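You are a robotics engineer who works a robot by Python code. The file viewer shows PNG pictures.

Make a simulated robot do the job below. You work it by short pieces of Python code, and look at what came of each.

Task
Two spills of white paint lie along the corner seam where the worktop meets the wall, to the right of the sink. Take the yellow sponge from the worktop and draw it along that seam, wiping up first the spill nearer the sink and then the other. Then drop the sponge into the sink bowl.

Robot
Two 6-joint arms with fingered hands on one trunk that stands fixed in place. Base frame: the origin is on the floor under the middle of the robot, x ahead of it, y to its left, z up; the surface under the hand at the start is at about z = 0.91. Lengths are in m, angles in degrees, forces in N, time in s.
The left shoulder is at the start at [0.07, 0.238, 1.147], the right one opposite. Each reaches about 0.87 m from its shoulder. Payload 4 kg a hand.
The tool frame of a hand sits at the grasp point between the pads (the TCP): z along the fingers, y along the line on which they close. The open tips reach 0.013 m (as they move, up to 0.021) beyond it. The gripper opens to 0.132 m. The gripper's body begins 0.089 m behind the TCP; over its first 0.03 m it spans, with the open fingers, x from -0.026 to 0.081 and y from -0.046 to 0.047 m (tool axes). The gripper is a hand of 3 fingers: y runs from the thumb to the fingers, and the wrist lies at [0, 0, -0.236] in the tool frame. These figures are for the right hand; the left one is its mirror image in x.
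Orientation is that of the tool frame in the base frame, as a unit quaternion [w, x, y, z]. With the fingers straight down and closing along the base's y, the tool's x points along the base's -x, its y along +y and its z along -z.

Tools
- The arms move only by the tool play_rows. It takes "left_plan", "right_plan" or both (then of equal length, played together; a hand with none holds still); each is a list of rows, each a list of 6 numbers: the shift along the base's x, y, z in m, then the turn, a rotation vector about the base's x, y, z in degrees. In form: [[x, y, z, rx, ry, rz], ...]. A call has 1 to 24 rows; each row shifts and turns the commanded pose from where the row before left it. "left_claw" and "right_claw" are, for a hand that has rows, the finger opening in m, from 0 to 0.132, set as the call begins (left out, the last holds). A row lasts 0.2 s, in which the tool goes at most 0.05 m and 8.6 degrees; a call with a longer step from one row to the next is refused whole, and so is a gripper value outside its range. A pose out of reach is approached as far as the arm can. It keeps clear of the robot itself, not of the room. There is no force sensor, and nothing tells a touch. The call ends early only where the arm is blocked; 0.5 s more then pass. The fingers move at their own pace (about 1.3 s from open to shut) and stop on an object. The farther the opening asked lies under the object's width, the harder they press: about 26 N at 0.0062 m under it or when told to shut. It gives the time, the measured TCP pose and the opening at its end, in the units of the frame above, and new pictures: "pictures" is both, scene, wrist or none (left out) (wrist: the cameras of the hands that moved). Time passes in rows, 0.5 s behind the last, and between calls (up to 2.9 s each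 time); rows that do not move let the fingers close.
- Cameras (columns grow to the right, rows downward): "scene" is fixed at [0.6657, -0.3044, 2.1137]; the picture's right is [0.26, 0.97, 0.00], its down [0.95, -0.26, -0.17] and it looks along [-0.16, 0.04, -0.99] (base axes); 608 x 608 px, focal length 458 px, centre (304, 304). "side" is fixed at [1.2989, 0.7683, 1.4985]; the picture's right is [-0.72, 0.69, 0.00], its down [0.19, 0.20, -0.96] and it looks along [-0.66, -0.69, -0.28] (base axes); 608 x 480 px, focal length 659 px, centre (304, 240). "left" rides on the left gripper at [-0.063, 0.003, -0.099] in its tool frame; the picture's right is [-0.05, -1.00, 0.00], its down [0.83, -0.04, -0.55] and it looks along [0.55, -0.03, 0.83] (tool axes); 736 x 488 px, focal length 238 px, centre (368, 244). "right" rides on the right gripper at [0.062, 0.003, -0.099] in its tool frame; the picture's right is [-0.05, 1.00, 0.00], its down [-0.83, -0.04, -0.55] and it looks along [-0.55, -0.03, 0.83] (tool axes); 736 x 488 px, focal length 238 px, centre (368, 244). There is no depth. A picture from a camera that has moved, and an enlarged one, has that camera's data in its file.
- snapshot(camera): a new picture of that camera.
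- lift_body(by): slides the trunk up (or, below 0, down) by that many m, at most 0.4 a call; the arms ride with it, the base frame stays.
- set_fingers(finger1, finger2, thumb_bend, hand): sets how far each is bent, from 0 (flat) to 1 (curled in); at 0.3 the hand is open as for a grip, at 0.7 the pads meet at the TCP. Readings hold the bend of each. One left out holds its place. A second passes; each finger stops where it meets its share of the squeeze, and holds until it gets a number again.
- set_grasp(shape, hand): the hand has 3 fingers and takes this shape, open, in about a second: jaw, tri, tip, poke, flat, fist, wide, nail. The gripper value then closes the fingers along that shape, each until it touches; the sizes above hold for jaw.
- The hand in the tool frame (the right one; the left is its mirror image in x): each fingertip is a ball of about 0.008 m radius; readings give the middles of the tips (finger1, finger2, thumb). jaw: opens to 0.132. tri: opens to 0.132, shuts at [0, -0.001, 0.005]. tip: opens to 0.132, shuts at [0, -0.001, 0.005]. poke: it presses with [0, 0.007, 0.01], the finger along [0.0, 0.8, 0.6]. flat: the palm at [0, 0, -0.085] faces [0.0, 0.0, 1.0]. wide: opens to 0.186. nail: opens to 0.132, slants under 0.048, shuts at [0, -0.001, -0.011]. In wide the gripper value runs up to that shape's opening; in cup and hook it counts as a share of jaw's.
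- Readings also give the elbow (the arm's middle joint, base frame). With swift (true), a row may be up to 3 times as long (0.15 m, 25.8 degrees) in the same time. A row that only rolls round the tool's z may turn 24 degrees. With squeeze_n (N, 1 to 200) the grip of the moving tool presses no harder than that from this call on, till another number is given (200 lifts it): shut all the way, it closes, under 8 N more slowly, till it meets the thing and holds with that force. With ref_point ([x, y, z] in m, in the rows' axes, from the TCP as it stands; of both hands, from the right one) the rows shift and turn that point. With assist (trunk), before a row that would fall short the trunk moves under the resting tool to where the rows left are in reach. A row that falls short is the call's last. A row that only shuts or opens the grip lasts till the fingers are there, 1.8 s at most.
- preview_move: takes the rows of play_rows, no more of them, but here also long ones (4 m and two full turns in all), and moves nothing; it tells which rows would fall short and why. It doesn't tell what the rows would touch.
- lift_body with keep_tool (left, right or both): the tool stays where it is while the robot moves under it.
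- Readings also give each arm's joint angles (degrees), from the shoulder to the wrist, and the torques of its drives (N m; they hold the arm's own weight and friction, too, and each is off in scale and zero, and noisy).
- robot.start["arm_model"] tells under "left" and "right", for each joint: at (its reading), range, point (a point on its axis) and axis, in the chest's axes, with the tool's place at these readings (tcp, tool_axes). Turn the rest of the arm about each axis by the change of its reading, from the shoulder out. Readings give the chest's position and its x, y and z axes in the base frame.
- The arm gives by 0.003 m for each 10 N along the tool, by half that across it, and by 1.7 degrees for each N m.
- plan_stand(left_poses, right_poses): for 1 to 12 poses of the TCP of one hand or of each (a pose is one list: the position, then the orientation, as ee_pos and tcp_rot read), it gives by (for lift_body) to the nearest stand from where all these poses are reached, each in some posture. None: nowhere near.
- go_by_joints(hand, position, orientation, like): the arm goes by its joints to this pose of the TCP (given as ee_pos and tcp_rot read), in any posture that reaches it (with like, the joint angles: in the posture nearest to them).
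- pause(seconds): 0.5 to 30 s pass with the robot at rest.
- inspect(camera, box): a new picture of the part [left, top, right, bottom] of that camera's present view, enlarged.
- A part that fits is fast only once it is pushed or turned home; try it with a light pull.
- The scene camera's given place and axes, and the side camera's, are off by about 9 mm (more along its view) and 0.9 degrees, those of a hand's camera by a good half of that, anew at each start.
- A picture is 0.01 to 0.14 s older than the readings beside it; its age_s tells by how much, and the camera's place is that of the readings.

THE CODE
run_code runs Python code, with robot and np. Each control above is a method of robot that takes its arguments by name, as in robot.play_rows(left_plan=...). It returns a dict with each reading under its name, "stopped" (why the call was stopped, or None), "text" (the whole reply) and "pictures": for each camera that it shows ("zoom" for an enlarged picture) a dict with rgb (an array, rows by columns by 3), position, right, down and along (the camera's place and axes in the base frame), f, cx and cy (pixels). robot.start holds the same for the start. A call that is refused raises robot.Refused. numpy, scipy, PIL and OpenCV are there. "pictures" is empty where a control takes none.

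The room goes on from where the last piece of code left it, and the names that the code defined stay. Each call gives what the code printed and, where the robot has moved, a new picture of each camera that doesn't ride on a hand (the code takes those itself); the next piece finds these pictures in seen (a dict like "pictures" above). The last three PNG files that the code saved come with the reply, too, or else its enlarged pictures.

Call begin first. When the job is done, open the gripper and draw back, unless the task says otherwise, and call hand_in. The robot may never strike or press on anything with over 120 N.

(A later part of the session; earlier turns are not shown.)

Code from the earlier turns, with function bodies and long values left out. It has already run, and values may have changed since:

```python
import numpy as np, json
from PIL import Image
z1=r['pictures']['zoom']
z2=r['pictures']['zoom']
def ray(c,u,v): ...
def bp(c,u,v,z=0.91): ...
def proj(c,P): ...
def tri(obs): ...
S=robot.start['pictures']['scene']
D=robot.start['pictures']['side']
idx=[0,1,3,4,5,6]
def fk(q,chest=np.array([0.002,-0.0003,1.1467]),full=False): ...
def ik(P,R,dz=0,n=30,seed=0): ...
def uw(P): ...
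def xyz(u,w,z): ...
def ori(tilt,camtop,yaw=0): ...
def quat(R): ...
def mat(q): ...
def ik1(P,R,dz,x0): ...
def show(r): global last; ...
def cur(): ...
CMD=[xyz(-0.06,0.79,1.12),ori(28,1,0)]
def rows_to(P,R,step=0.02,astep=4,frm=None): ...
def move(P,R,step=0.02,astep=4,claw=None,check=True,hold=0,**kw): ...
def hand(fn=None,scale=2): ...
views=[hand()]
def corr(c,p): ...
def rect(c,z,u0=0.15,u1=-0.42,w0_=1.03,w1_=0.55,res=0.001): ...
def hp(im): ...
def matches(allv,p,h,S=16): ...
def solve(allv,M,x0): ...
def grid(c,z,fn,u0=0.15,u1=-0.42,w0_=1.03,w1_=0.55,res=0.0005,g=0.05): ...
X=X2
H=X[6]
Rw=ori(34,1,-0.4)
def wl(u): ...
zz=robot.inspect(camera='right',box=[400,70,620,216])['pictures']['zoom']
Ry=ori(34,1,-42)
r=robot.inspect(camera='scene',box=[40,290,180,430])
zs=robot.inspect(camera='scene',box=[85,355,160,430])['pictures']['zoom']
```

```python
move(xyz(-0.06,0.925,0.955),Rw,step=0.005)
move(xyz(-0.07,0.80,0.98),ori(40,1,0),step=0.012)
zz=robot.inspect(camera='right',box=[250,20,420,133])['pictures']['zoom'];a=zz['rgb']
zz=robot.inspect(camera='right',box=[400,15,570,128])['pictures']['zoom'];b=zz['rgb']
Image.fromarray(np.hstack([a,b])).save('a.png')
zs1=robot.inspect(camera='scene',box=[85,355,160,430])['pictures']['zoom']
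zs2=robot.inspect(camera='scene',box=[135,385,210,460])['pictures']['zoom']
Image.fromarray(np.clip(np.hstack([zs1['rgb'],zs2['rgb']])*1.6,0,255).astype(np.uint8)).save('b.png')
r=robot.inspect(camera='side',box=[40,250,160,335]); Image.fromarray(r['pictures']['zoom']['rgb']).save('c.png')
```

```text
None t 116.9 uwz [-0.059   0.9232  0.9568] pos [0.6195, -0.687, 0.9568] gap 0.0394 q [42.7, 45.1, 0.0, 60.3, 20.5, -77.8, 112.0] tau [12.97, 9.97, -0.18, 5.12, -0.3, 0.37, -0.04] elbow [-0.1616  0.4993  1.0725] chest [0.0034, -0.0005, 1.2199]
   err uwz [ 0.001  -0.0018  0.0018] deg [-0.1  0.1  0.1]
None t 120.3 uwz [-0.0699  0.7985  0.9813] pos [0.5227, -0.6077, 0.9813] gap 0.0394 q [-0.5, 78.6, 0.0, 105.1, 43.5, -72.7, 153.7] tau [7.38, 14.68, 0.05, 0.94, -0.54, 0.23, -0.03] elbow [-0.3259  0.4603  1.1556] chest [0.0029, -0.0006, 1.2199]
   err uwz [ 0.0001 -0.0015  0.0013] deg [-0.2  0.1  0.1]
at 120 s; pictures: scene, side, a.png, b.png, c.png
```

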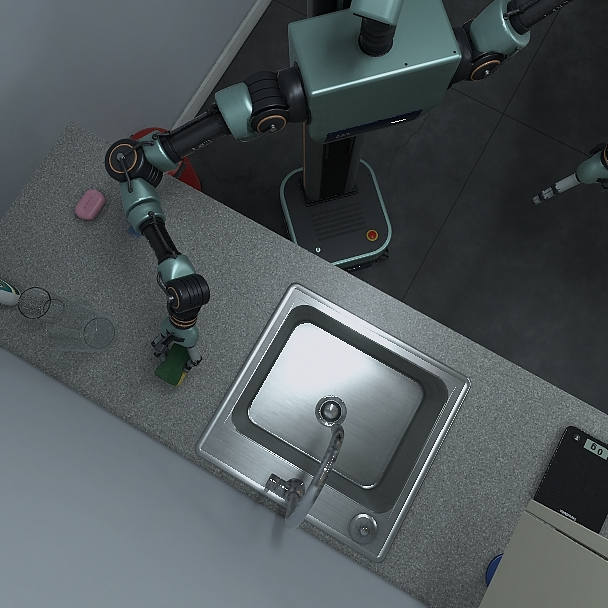

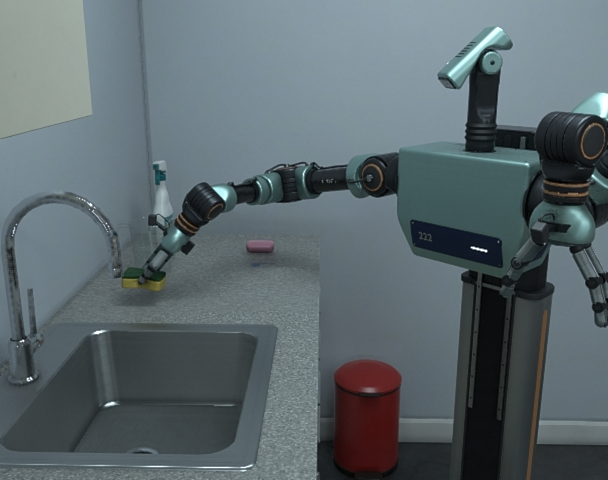

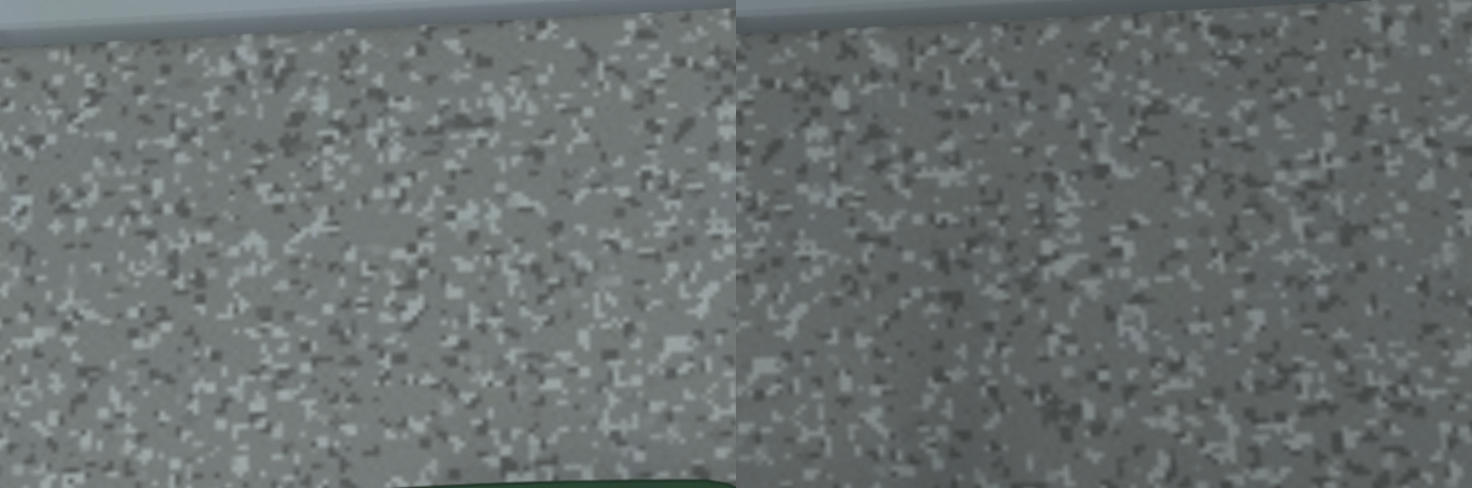

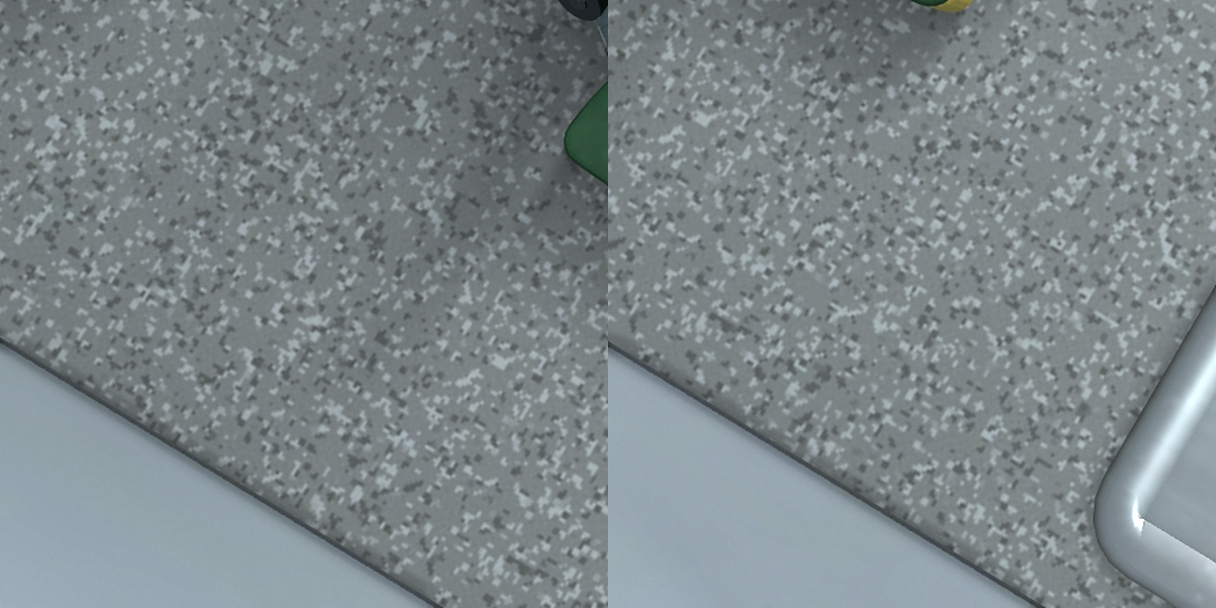

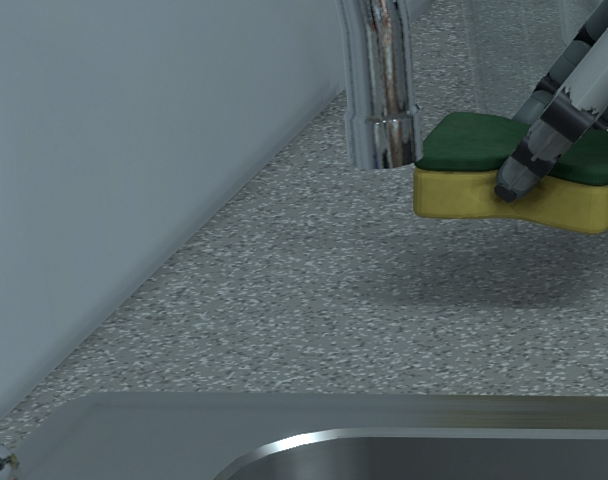

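```python
cv=[corr(v,X) for v in views]
print('drain',uw(tri([(cv[0],385/2,518/2),(cv[2],227/2,572/2),(cv[3],174/2,356/2),(cv[6],245/2,629/2)])[0]))
print('spout',uw(tri([(S,338,429),(D,115,277)])[0]),'tap base',uw(bp(S,295,485)))
print('bowl',[uw(bp(S,*p)) for p in [(297,303),(230,425),(390,517),(452,385)]])
for dz in (0.2,0.25):
  for P,R in [(xyz(-0.04,0.76,1.05),ori(30,1,0)),(xyz(0.08,0.68,1.02),ori(25,1,10)),(xyz(0.22,0.66,1.0),ori(20,1,20)),(xyz(0.22,0.66,0.86),ori(20,1,20))]:
    x,e=ik1(P,R,dz,[20,30,80,10,-80,120]);q=np.zeros(7);q[idx]=x
    pts=fk(q,np.array([0,0,1.1467+dz]),True)[2];print(dz,uw(P),x.round(0),round(e,4),'elbow',uw(pts[3]),'wrist',uw(pts[5]))
```

```text
drain [0.319  0.7304 0.7591]
spout [0.3578 0.7385 1.1083] tap base [0.3509 0.9202 0.91  ]
bowl [array([0.1287, 0.5162, 0.91  ]), array([0.1348, 0.8746, 0.91  ]), array([0.5923, 0.8708, 0.91  ]), array([0.5842, 0.5076, 0.91  ])]
0.2 [-0.04  0.76  1.05] [  8.  59. 103.  37. -87. 143.] 0.0 elbow [-0.2815  0.4446  1.1881] wrist [-0.0412  0.6402  1.2547]
0.2 [0.08 0.68 1.02] [  17.   29.  107.   16. -103.  127.] 0.0 elbow [-0.1568  0.4025  1.0882] wrist [0.0614 0.58   1.2342]
0.2 [0.22 0.66 1.  ] [  32.    5.   88.   -3. -101.  111.] 0.0 elbow [-0.0079  0.3732  1.0916] wrist [0.1912 0.5824 1.2221]
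0.2 [0.22 0.66 0.86] [ 26.   4.  71.  -4. -79. 113.] 0.0 elbow [-0.0233  0.3493  1.0722] wrist [0.1912 0.5824 1.0821]
0.25 [-0.04  0.76  1.05] [  5.  54. 100.  31. -82. 141.] 0.0 elbow [-0.2733  0.429   1.2107] wrist [-0.0412  0.6402  1.2547]
0.25 [0.08 0.68 1.02] [ 13.  27. 104.  13. -95. 127.] 0.0 elbow [-0.1603  0.3818  1.1248] wrist [0.0614 0.58   1.2342]
0.25 [0.22 0.66 1.  ] [ 28.   5.  84.  -3. -94. 112.] 0.0 elbow [-0.0169  0.3614  1.1309] wrist [0.1912 0.5824 1.2221]
0.25 [0.22 0.66 0.86] [ 26.   4.  62.  -5. -69. 114.] 0.0 elbow [-0.0198  0.3496  1.1236] wrist [0.1912 0.5824 1.0821]
at 120 s; pictures: none, as the robot has not moved
```

```python
move(xyz(-0.03,0.79,0.99),ori(30,1,0),step=0.012)
r=robot.lift_body(by=0.17);show(r)
CMD[0],CMD[1]=cur()
move(xyz(0.06,0.70,1.05),ori(25,1,8),step=0.02)
move(xyz(0.225,0.665,0.99),ori(25,1,15),step=0.02)
c=hand('a.png')
```

```text
None t 121.6 uwz [-0.0289  0.7873  0.9924] pos [0.5433, -0.5705, 0.9924] gap 0.0394 q [22.9, 56.0, 0.0, 98.9, 35.7, -97.4, 134.9] tau [9.89, 11.05, -0.05, 2.8, -0.52, 0.28, -0.11] elbow [-0.2423  0.4726  1.0653] chest [0.0038, -0.0002, 1.2201]
   err uwz [ 0.0011 -0.0027  0.0024] deg [-0.5  0.   0.2]
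None t 124.2 uwz [-0.03    0.7883  1.1614] pos [0.5432, -0.572, 1.1614] gap 0.0394 q [23.5, 55.9, 0.0, 98.8, 35.6, -97.9, 134.7] tau [10.3, 12.08, -0.01, 3.58, -0.38, 0.14, -0.06] elbow [-0.2425  0.4708  1.2319] chest [0.0018, -0.0002, 1.3843]
None t 127.0 uwz [0.06   0.7005 1.0498] pos [0.5433, -0.4463, 1.0498] gap 0.0394 q [16.4, 33.6, 0.0, 104.7, 19.4, -100.0, 129.7] tau [10.77, 7.42, -0.18, 4.73, -0.46, 0.28, -0.1] elbow [-0.1755  0.412   1.1365] chest [0.0031, -0.0001, 1.3847]
   err uwz [ 0.      0.0005 -0.0002] deg [ 0.2  0.3 -0.2]
None t 129.9 uwz [0.2253 0.6629 0.9888] pos [0.6318, -0.3017, 0.9888] gap 0.0394 q [26.7, 2.5, 0.0, 85.9, -9.4, -90.5, 117.0] tau [13.01, 1.45, -0.22, 6.36, -0.26, 0.19, -0.1] elbow [-0.0118  0.3476  1.1126] chest [0.0036, 0.0011, 1.3832]
   err uwz [ 0.0003 -0.0021 -0.0012] deg [ 0.1  0.2 -0.4]
at 130 s; pictures: scene, side, a.png
```

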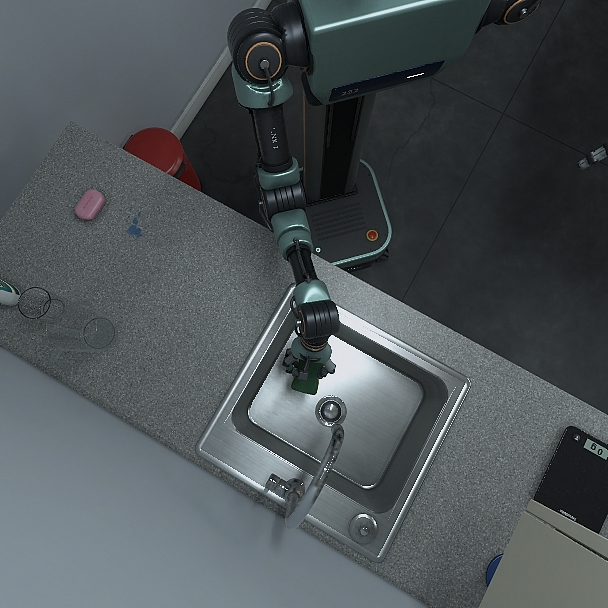

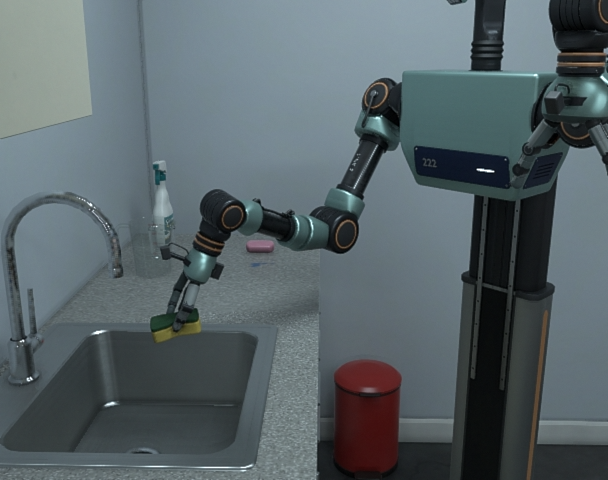

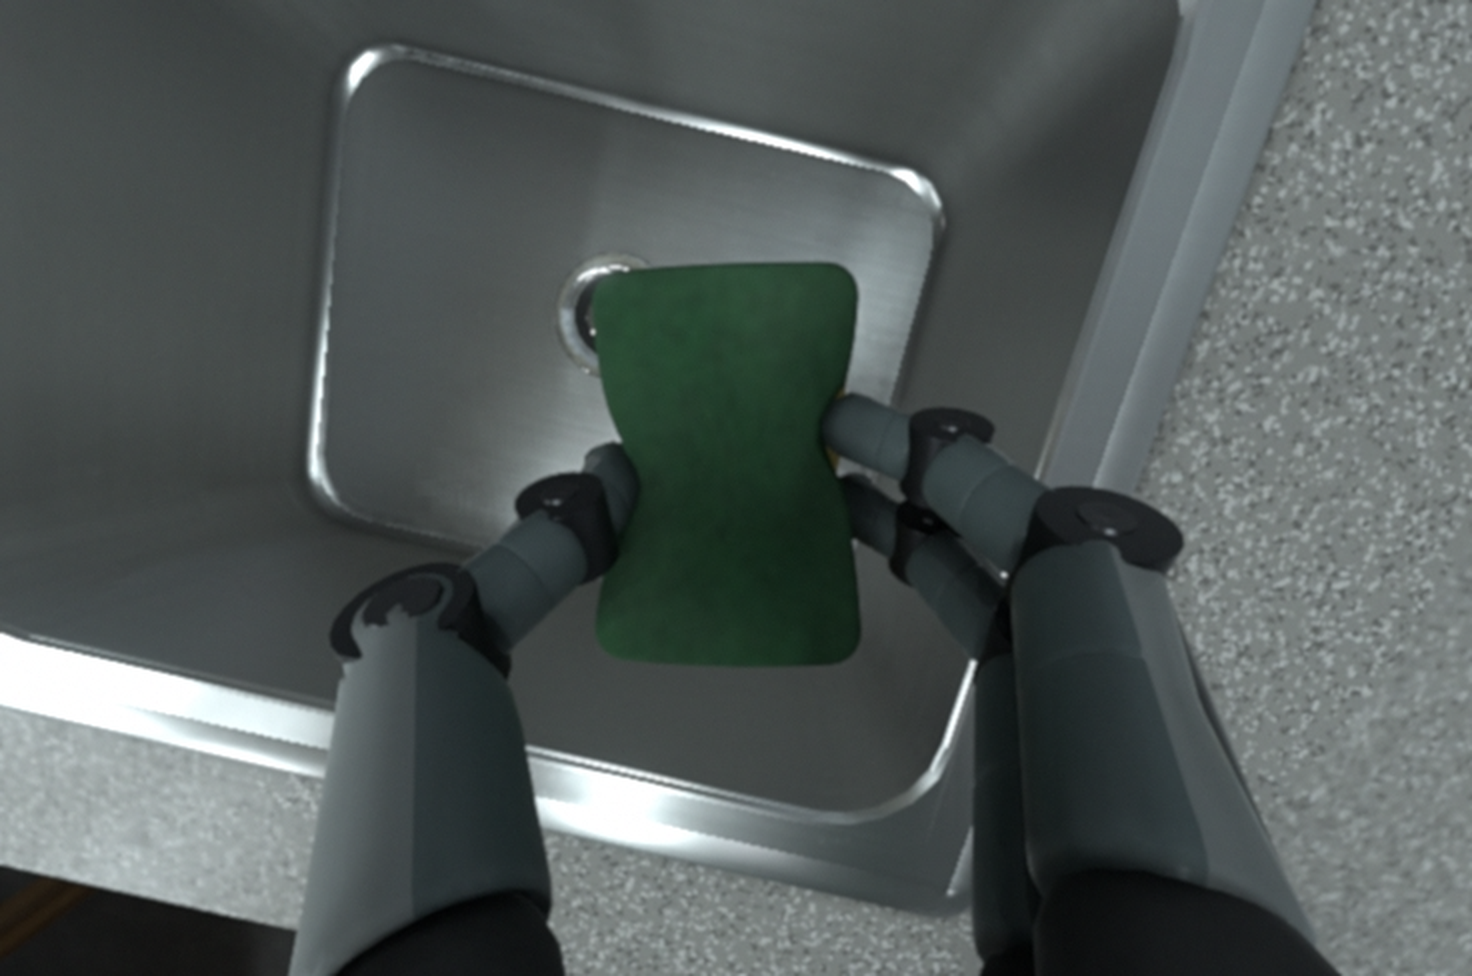

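```python
move(xyz(0.23,0.678,0.835),ori(25,1,15),step=0.015)
r=robot.play_rows(right_plan=[[0]*6]*6,right_claw=0.10);show(r)
hand('a.png')
move(xyz(0.225,0.665,1.02),ori(25,1,15),step=0.02)
hand('b.png')
```

```text
None t 132.6 uwz [0.2294 0.6792 0.8348] pos [0.6463, -0.3102, 0.8348] gap 0.0394 q [28.2, 2.6, 0.0, 55.4, -10.6, -61.8, 122.1] tau [13.85, 1.36, -0.04, 6.38, -0.23, 0.15, -0.11] elbow [-0.0082  0.3547  1.1167] chest [0.0038, 0.0009, 1.3832]
   err uwz [-0.0006  0.0012 -0.0002] deg [ 0.1  0.2 -0.4]
None t 134.7 uwz [0.2292 0.6791 0.8351] pos [0.6461, -0.3103, 0.8351] gap 0.0986 q [28.2, 2.7, 0.0, 55.4, -10.5, -61.9, 122.1] tau [13.75, 0.88, 0.05, 6.04, -0.31, 0.21, -0.04] elbow [-0.0097  0.3525  1.1161] chest [0.0035, 0.001, 1.3832]
None t 137.2 uwz [0.2259 0.6673 1.0188] pos [0.6354, -0.3044, 1.0188] gap 0.0986 q [28.8, 2.8, 0.0, 88.3, -9.2, -94.9, 116.2] tau [13.61, 1.3, -0.11, 5.48, -0.3, 0.15, -0.07] elbow [-0.0058  0.3568  1.1167] chest [0.0035, 0.0011, 1.3832]
   err uwz [ 0.0009  0.0023 -0.0012] deg [ 0.   0.  -0.2]
at 137 s; pictures: scene, side, a.png, b.png
```

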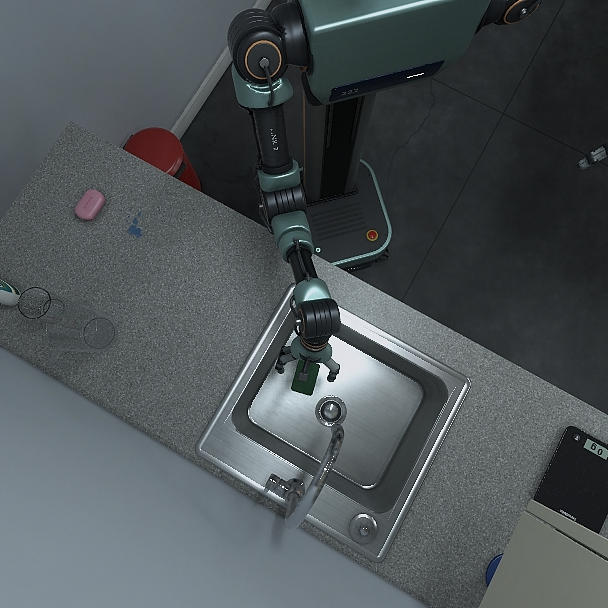

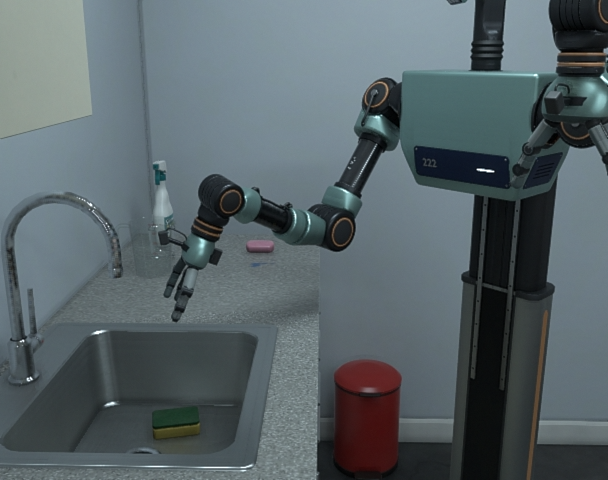

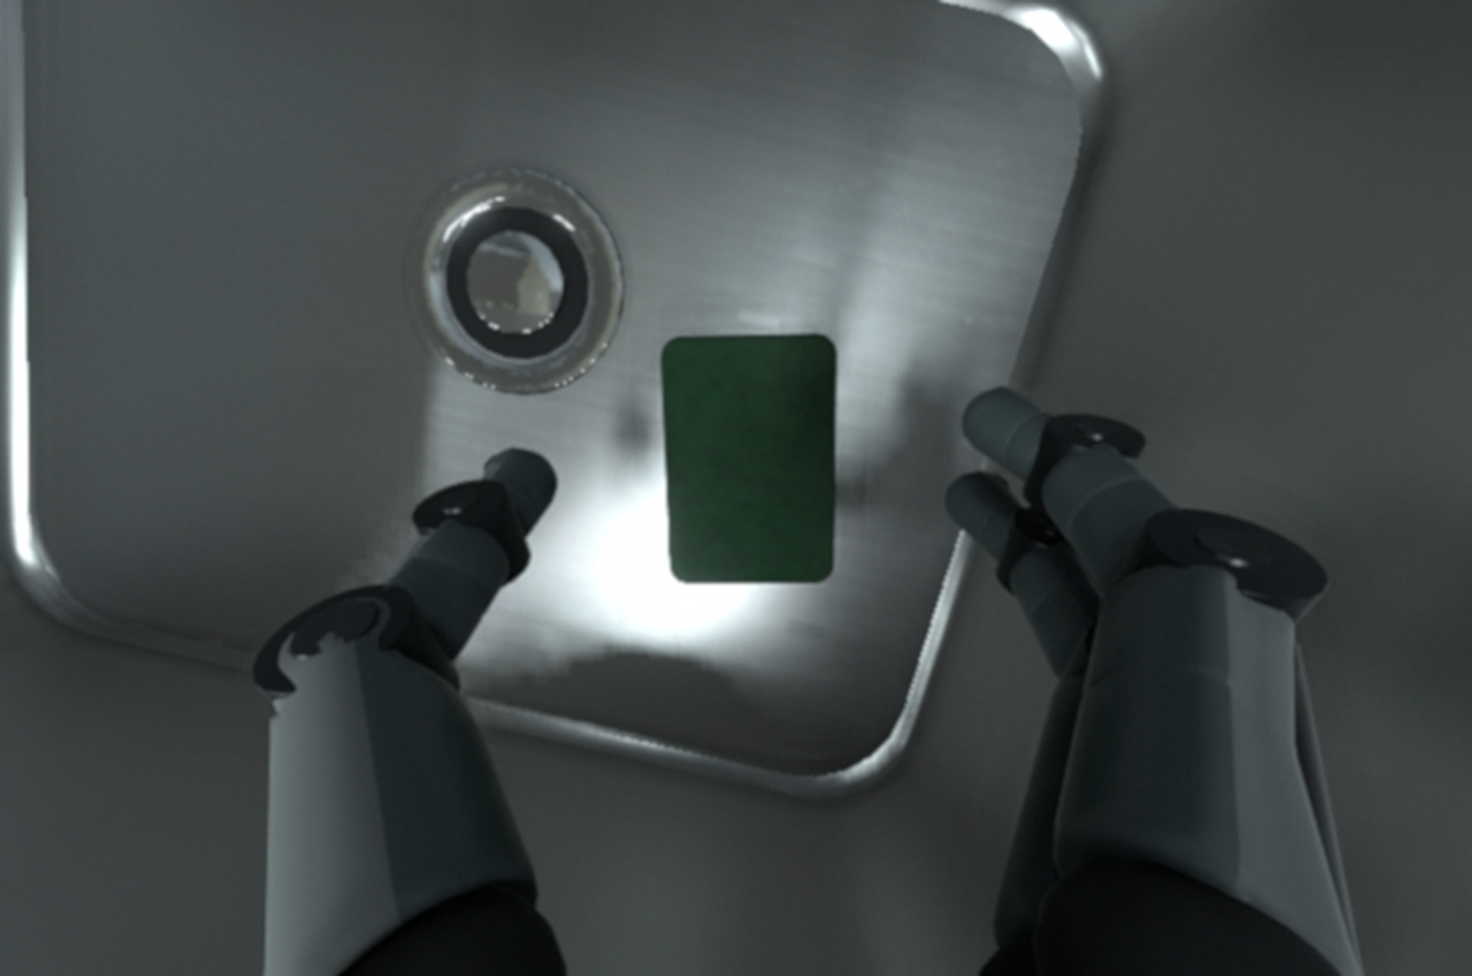

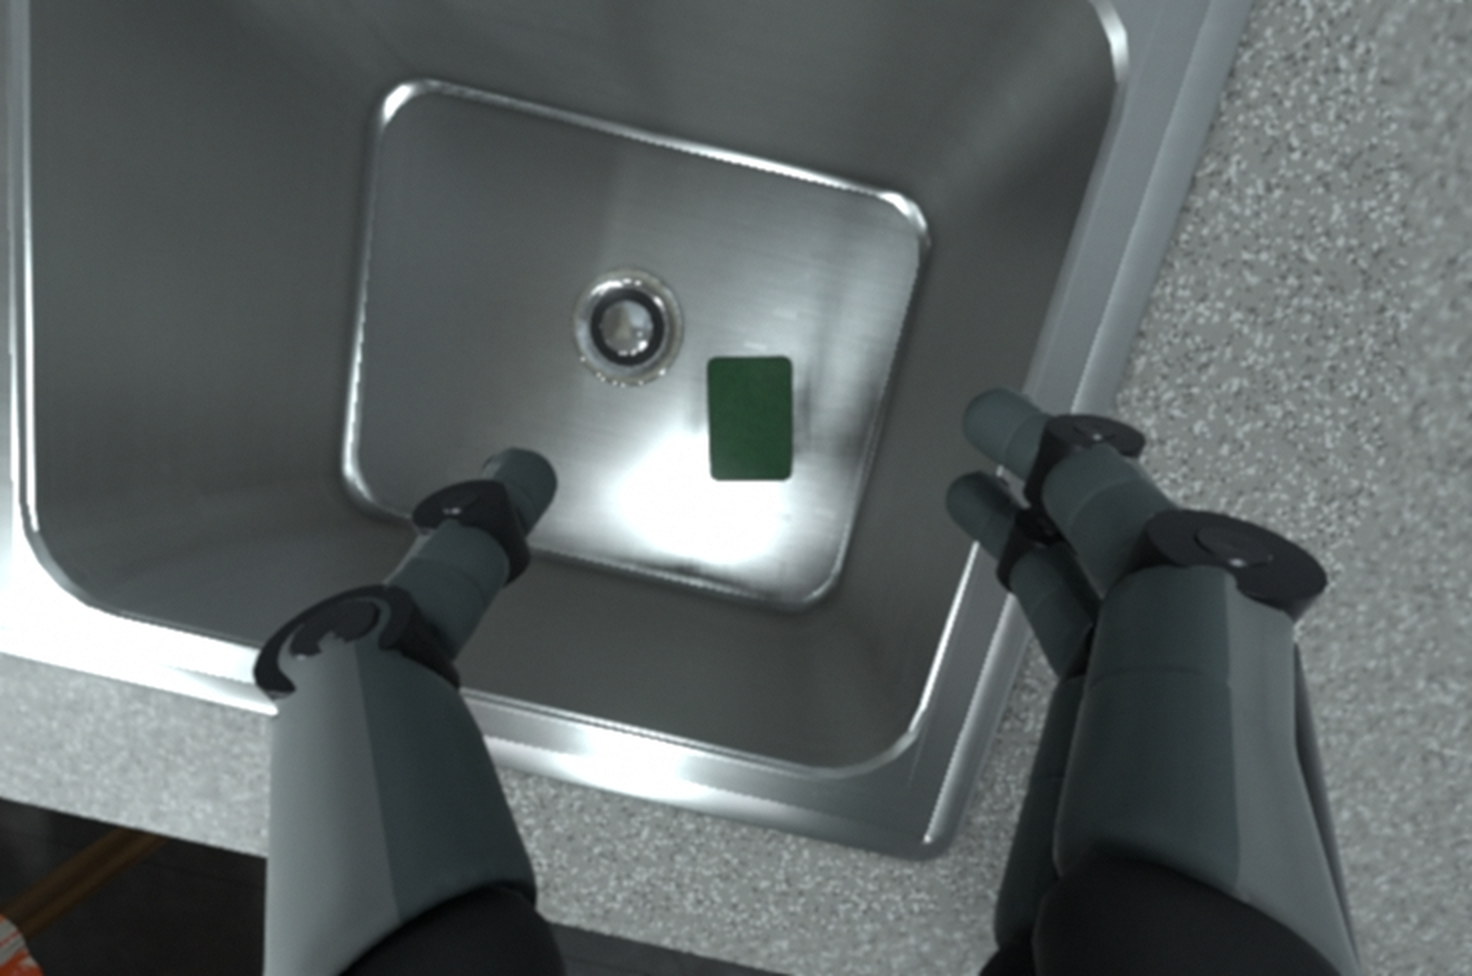

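```python
move(xyz(0.10,0.64,1.09),ori(30,1,10),step=0.02,claw=0.132)
r=robot.lift_body(by=0.08);show(r)
zf=robot.inspect(camera='scene',box=[0,180,260,480])['pictures']['zoom']
Image.fromarray(np.clip(np.hstack([z1['rgb'],zf['rgb']])*1.3,0,255).astype(np.uint8)).save('a.png')
zf2=robot.inspect(camera='side',box=[30,150,330,350])['pictures']['zoom']
Image.fromarray(np.hstack([z2['rgb'],zf2['rgb']])).save('b.png')
c=hand('c.png')
```

```text
None t 139.4 uwz [0.1012 0.6402 1.0904] pos [0.5289, -0.3747, 1.0904] gap 0.1319 q [16.0, 21.1, 0.0, 118.5, 4.8, -109.5, 125.6] tau [10.25, 4.19, -0.09, 4.37, -0.44, 0.16, -0.11] elbow [-0.1244  0.379   1.1041] chest [0.0031, 0.0006, 1.3832]
   err uwz [0.0012 0.0002 0.0004] deg [0.  0.4 0.1]
None t 140.9 uwz [0.1017 0.6403 1.1685] pos [0.5293, -0.3744, 1.1685] gap 0.1319 q [15.7, 20.9, 0.0, 118.2, 4.6, -109.1, 125.5] tau [10.51, 5.04, 0.1, 5.12, -0.35, 0.16, -0.09] elbow [-0.1258  0.3747  1.1828] chest [0.0026, -0.0001, 1.4665]
at 141 s; pictures: scene, side, a.png, b.png, c.png
```

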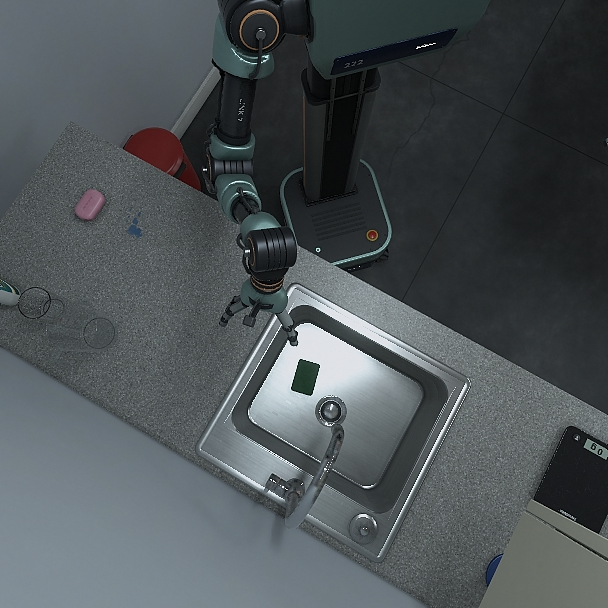

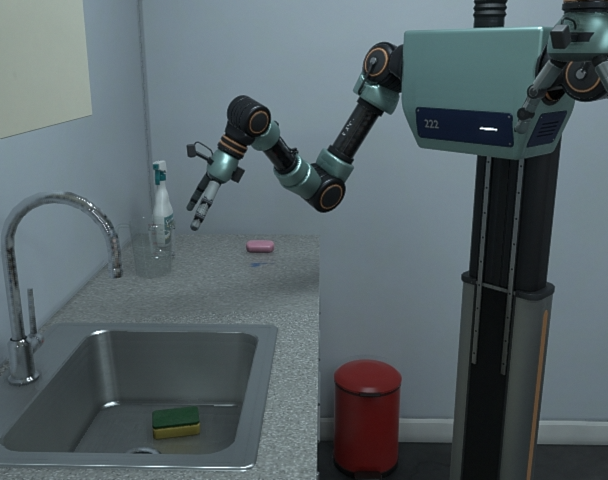

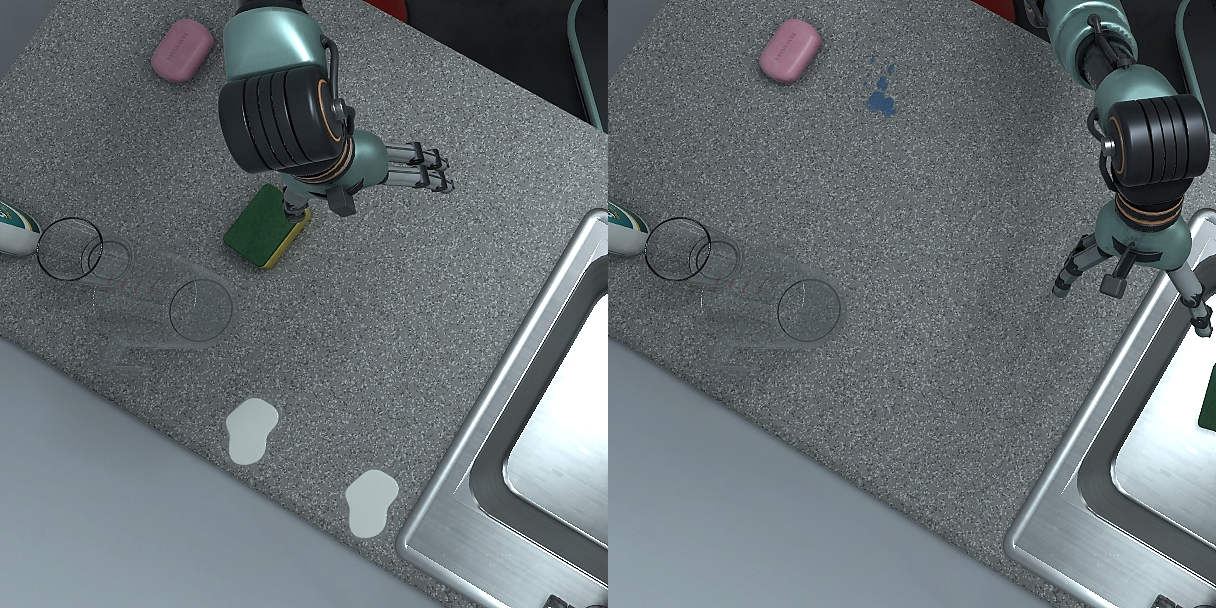

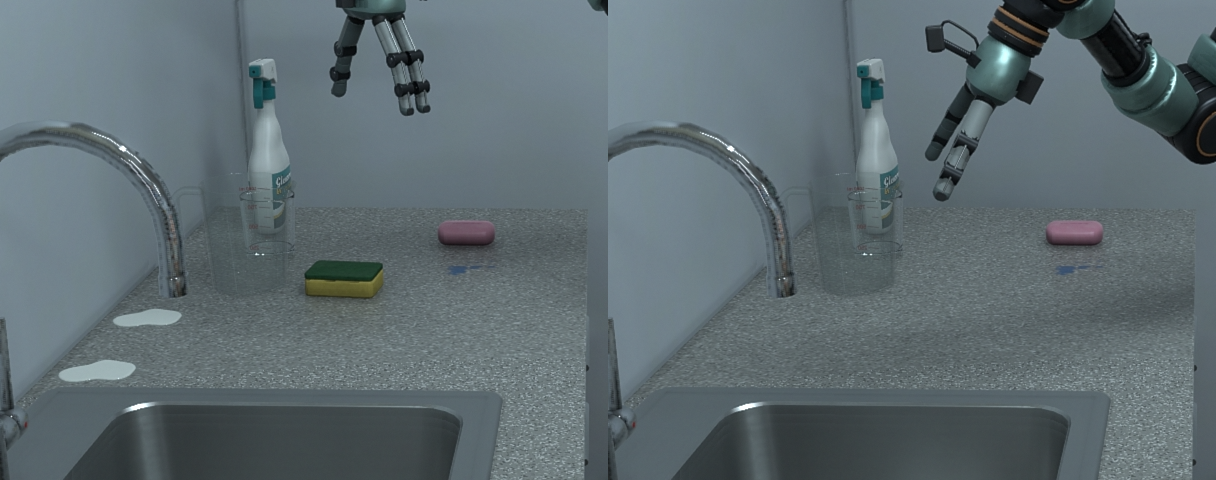

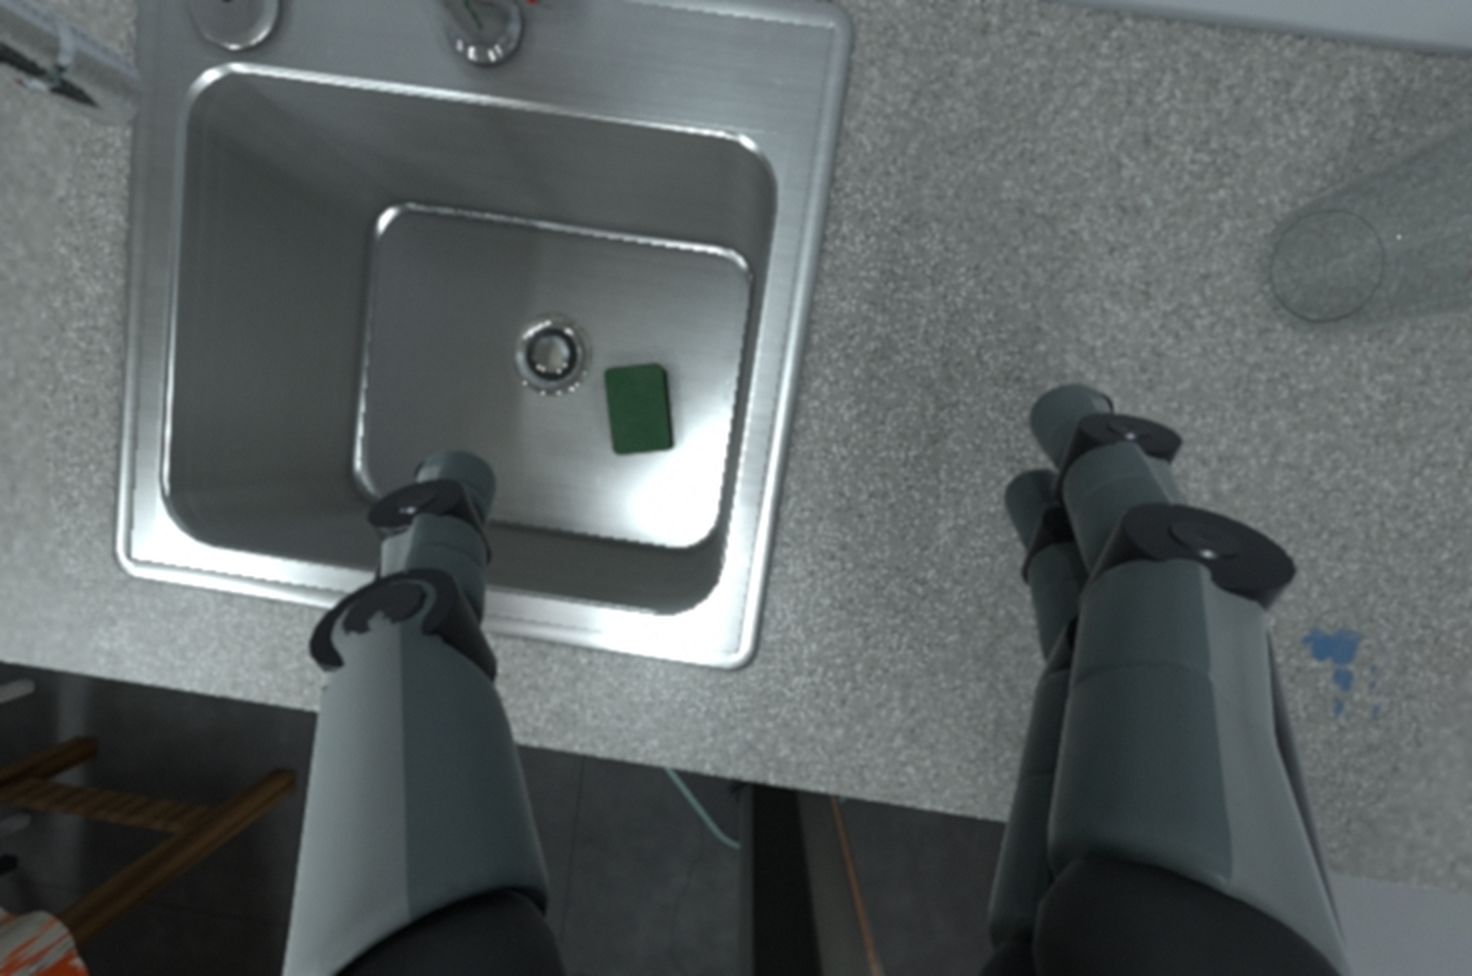

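Request:
hand_in()

```text
Handed in.
```

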